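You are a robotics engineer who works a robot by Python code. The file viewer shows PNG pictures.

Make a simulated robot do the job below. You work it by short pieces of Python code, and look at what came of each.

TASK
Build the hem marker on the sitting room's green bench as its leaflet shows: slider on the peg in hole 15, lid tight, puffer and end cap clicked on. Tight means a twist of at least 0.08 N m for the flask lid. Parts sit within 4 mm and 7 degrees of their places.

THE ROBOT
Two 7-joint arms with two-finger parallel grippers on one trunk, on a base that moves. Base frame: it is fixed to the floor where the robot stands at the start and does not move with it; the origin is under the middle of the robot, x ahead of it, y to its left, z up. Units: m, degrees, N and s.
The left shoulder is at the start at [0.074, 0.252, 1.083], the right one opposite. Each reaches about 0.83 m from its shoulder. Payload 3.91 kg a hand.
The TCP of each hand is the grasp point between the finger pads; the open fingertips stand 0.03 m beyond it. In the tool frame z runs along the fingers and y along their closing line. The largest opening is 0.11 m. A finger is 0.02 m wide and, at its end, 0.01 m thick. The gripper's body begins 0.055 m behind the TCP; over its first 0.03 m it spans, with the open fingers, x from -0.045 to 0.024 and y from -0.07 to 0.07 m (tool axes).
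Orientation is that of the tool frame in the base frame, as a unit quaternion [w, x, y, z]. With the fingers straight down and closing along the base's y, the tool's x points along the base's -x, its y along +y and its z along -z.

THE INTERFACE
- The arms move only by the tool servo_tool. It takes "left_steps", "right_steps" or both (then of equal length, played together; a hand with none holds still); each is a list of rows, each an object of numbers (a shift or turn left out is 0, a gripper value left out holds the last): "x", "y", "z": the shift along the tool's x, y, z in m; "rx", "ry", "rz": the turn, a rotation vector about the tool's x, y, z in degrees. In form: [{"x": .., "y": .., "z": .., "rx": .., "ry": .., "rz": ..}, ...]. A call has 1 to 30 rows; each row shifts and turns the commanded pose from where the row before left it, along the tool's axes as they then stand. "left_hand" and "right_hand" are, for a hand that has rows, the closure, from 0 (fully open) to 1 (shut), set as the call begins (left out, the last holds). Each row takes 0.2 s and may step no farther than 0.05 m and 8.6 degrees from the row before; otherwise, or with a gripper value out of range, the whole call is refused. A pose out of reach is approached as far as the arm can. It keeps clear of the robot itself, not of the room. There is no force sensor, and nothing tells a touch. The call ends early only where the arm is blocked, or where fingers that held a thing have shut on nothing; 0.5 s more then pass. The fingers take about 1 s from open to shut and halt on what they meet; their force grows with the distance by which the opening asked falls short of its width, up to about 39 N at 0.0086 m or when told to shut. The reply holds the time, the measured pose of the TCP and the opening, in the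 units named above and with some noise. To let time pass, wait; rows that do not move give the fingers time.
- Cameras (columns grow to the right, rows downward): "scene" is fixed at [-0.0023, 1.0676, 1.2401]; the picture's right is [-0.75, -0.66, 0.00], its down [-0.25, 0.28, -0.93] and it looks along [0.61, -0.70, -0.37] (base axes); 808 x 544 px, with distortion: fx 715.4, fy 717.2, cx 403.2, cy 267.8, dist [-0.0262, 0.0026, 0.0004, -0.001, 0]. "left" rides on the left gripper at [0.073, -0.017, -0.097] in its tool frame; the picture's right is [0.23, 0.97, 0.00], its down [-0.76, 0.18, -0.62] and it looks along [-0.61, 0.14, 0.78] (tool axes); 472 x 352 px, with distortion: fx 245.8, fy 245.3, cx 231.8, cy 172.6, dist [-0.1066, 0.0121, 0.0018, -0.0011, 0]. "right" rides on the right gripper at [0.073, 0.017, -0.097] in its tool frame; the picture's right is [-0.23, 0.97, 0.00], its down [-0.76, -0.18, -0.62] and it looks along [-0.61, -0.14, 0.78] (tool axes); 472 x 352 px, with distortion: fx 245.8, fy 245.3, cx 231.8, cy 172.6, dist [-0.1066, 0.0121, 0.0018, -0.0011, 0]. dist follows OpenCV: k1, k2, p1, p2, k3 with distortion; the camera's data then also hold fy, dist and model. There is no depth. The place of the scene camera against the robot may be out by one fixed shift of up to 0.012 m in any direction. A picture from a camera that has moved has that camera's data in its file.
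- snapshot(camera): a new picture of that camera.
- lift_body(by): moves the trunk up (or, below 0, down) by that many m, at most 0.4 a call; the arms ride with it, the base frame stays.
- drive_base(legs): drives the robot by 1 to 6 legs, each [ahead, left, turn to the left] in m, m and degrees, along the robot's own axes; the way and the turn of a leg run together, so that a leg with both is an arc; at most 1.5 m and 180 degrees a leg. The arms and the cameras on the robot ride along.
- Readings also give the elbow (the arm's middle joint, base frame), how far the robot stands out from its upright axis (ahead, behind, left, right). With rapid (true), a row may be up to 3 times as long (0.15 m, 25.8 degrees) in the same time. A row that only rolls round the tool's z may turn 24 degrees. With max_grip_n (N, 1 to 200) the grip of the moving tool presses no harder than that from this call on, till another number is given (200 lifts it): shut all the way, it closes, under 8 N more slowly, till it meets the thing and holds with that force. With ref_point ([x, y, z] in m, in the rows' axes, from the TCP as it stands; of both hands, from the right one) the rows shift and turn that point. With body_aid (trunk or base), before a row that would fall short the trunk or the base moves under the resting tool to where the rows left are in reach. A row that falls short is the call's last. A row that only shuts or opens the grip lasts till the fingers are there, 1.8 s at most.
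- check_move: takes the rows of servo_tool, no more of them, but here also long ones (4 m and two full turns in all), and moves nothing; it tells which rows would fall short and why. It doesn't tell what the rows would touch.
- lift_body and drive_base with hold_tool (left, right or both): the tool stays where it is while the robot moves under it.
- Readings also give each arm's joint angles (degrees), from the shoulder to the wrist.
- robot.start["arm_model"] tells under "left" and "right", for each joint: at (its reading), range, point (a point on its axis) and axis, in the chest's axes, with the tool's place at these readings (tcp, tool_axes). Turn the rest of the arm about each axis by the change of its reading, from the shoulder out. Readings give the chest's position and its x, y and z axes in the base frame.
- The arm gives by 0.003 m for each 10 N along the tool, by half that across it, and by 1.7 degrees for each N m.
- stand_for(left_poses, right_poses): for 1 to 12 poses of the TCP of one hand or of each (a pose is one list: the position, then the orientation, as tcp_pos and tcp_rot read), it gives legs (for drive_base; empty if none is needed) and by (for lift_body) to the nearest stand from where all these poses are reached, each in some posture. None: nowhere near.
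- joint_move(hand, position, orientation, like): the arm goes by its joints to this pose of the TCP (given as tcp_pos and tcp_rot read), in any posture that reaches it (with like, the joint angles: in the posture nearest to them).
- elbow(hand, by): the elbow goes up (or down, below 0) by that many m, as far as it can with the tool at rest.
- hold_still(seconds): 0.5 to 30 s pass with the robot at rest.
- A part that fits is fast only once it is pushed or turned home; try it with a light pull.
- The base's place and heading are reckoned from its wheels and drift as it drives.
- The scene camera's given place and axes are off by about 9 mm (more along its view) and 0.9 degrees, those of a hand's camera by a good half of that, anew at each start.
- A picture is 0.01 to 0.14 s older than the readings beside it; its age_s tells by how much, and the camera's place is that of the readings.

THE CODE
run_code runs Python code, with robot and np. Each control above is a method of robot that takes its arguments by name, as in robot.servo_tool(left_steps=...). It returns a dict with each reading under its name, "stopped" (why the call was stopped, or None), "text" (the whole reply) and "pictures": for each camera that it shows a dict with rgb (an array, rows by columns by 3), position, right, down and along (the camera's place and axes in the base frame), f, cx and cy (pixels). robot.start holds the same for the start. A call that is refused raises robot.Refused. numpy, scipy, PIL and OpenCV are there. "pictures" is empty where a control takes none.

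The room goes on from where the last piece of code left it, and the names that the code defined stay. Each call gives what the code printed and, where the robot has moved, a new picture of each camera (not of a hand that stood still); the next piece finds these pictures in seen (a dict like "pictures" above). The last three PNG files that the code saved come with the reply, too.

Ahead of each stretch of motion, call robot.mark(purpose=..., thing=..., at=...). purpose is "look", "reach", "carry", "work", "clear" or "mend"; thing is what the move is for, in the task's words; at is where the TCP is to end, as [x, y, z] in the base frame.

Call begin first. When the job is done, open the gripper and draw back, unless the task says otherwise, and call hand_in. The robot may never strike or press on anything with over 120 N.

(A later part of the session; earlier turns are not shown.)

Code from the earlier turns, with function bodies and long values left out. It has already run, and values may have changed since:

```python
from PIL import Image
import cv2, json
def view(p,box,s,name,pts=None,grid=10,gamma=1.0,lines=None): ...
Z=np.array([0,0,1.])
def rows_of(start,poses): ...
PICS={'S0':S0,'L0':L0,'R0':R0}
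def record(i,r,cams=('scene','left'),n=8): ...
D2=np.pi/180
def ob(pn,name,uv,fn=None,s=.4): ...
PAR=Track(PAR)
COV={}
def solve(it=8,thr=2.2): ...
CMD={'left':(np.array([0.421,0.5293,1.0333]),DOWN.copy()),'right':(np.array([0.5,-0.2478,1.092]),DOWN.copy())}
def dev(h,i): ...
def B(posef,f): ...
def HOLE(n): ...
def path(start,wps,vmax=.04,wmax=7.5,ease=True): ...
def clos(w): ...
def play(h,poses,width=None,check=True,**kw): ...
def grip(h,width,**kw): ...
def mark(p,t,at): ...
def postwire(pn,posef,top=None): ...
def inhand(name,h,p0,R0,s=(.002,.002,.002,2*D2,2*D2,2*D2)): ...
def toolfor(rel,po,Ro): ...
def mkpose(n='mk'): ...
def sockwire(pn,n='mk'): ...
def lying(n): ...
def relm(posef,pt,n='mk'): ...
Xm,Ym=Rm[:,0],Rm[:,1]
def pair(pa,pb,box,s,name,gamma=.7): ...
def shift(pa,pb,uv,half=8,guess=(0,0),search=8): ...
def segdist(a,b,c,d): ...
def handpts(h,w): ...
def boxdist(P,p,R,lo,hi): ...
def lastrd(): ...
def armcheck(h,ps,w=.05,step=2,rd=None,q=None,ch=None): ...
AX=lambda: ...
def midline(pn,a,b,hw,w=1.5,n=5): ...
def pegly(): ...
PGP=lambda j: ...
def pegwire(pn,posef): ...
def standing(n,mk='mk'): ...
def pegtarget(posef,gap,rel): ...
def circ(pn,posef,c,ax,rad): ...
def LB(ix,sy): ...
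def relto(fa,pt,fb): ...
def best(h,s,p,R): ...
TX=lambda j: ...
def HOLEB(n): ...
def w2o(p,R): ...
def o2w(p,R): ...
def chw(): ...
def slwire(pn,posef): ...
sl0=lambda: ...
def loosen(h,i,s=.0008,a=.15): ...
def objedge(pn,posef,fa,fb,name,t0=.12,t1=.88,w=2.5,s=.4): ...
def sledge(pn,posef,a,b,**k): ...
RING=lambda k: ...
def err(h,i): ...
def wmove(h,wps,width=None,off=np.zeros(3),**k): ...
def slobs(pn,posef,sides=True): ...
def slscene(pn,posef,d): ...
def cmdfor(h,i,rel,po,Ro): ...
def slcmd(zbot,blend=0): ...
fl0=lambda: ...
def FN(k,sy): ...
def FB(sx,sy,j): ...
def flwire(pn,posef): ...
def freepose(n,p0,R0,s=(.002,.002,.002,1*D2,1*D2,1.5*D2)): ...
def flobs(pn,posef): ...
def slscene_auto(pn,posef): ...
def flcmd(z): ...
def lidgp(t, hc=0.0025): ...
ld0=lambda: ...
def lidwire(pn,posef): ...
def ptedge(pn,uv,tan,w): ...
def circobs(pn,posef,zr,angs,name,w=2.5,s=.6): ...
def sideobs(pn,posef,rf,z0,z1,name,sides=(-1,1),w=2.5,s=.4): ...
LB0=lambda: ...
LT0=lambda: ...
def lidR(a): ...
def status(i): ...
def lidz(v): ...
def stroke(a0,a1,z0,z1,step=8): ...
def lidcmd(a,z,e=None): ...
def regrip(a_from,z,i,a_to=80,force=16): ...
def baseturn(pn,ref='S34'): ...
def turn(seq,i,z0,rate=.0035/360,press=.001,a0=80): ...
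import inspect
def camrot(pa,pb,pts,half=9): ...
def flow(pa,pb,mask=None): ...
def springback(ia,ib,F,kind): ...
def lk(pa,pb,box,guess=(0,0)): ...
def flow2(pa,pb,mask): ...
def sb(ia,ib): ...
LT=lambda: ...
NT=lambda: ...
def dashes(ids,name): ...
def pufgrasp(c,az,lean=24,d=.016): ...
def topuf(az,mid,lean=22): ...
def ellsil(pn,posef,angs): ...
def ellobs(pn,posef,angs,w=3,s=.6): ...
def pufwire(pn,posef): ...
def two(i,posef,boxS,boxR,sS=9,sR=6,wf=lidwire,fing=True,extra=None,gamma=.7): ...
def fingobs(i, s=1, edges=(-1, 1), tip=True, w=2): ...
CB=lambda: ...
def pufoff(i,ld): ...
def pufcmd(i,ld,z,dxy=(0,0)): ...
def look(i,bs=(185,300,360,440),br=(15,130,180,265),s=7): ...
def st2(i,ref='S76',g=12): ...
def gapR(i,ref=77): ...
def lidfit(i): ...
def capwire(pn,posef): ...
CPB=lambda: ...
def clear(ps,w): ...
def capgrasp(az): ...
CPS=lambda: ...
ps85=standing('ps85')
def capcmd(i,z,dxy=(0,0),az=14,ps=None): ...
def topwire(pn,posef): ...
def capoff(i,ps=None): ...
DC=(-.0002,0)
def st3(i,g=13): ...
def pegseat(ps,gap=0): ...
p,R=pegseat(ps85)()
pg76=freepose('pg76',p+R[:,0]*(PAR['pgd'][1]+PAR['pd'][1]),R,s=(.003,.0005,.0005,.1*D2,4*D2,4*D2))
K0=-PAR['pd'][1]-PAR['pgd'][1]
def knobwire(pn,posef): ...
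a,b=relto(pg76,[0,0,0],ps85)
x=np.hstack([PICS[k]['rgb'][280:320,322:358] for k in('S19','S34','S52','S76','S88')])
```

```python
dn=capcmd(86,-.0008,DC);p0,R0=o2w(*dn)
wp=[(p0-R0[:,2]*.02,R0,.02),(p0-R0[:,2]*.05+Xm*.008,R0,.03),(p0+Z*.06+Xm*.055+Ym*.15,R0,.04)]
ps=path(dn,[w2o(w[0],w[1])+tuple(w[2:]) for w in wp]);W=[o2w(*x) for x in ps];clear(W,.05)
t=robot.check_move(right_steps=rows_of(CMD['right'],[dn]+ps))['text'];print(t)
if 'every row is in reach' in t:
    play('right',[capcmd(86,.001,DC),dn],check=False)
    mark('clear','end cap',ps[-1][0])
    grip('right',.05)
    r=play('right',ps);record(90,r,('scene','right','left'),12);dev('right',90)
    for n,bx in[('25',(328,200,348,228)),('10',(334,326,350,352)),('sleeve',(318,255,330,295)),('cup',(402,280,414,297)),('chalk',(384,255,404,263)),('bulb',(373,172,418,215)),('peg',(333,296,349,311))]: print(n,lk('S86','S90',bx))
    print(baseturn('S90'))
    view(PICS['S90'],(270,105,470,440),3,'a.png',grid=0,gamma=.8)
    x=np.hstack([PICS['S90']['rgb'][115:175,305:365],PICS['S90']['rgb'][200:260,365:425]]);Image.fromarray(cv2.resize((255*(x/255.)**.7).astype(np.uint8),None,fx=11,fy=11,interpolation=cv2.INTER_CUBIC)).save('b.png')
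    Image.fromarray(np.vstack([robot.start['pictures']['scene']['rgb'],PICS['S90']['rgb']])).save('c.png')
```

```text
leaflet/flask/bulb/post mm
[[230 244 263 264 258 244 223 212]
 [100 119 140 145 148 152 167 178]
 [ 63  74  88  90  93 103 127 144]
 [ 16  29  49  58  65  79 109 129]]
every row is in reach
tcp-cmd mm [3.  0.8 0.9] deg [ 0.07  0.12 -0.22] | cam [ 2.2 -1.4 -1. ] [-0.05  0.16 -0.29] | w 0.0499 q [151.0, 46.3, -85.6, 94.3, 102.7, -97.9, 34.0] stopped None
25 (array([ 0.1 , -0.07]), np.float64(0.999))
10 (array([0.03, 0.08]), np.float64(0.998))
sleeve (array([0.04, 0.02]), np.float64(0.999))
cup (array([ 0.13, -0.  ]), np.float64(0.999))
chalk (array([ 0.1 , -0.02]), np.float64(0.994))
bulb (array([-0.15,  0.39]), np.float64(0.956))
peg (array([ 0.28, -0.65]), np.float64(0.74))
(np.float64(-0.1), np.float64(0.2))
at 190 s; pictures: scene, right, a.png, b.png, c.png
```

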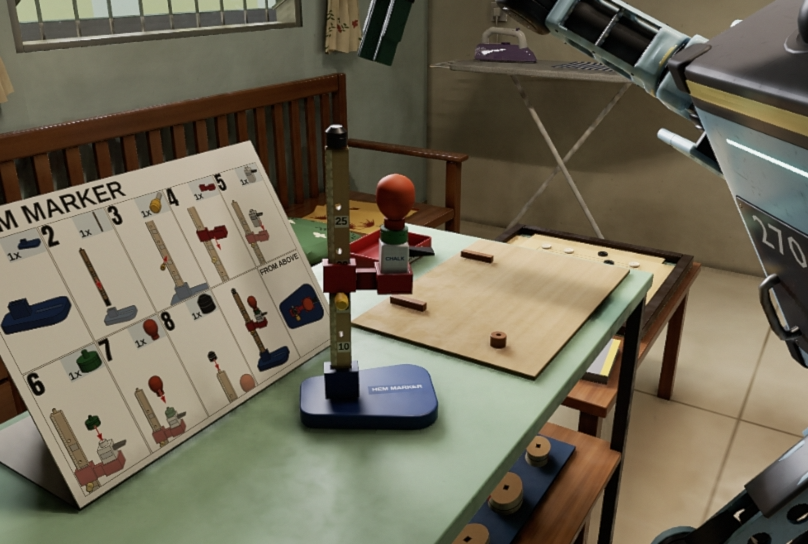

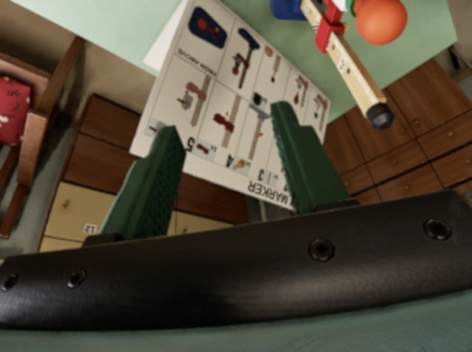

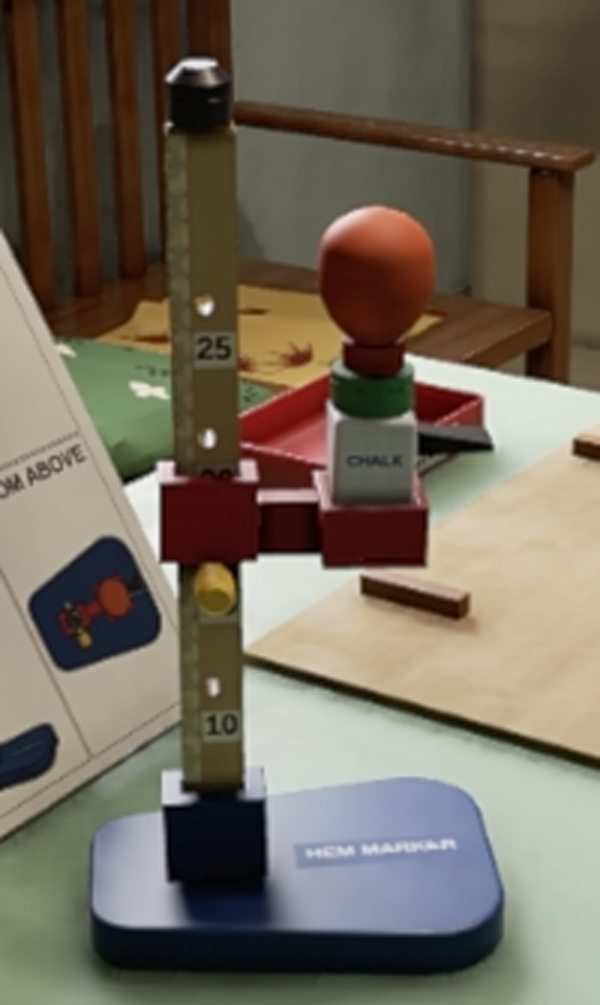

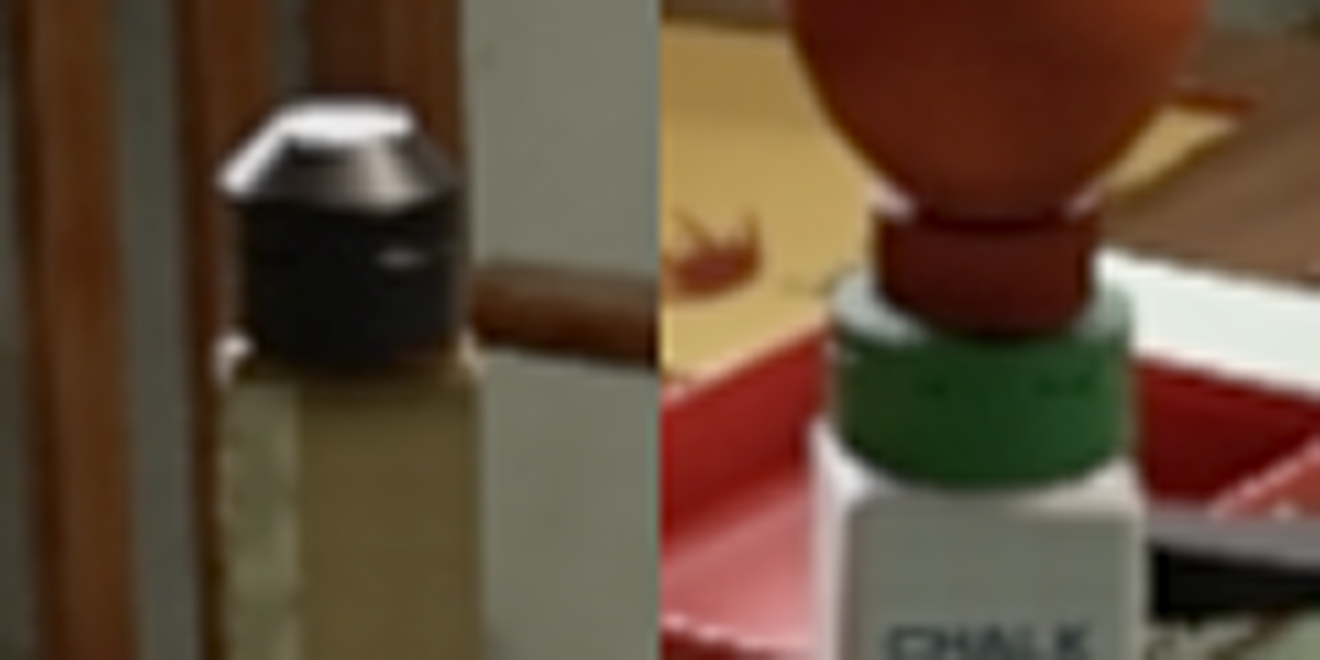

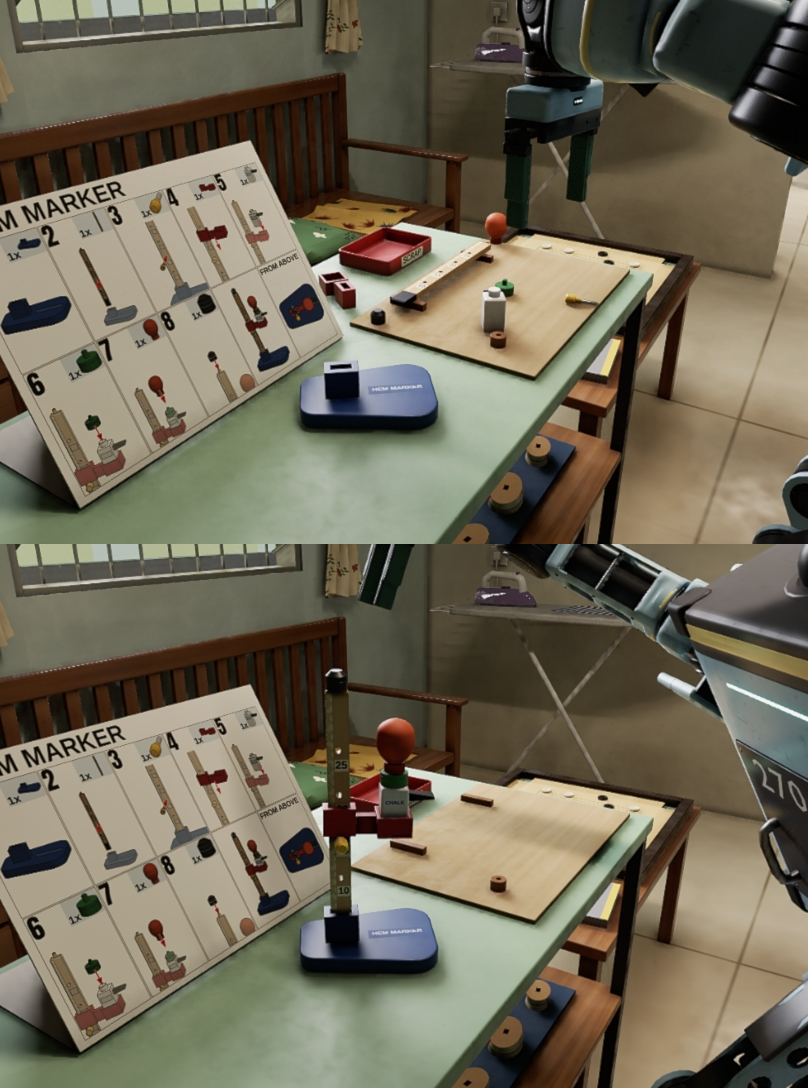

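Request:
hand_in()

```text
Handed in.
```

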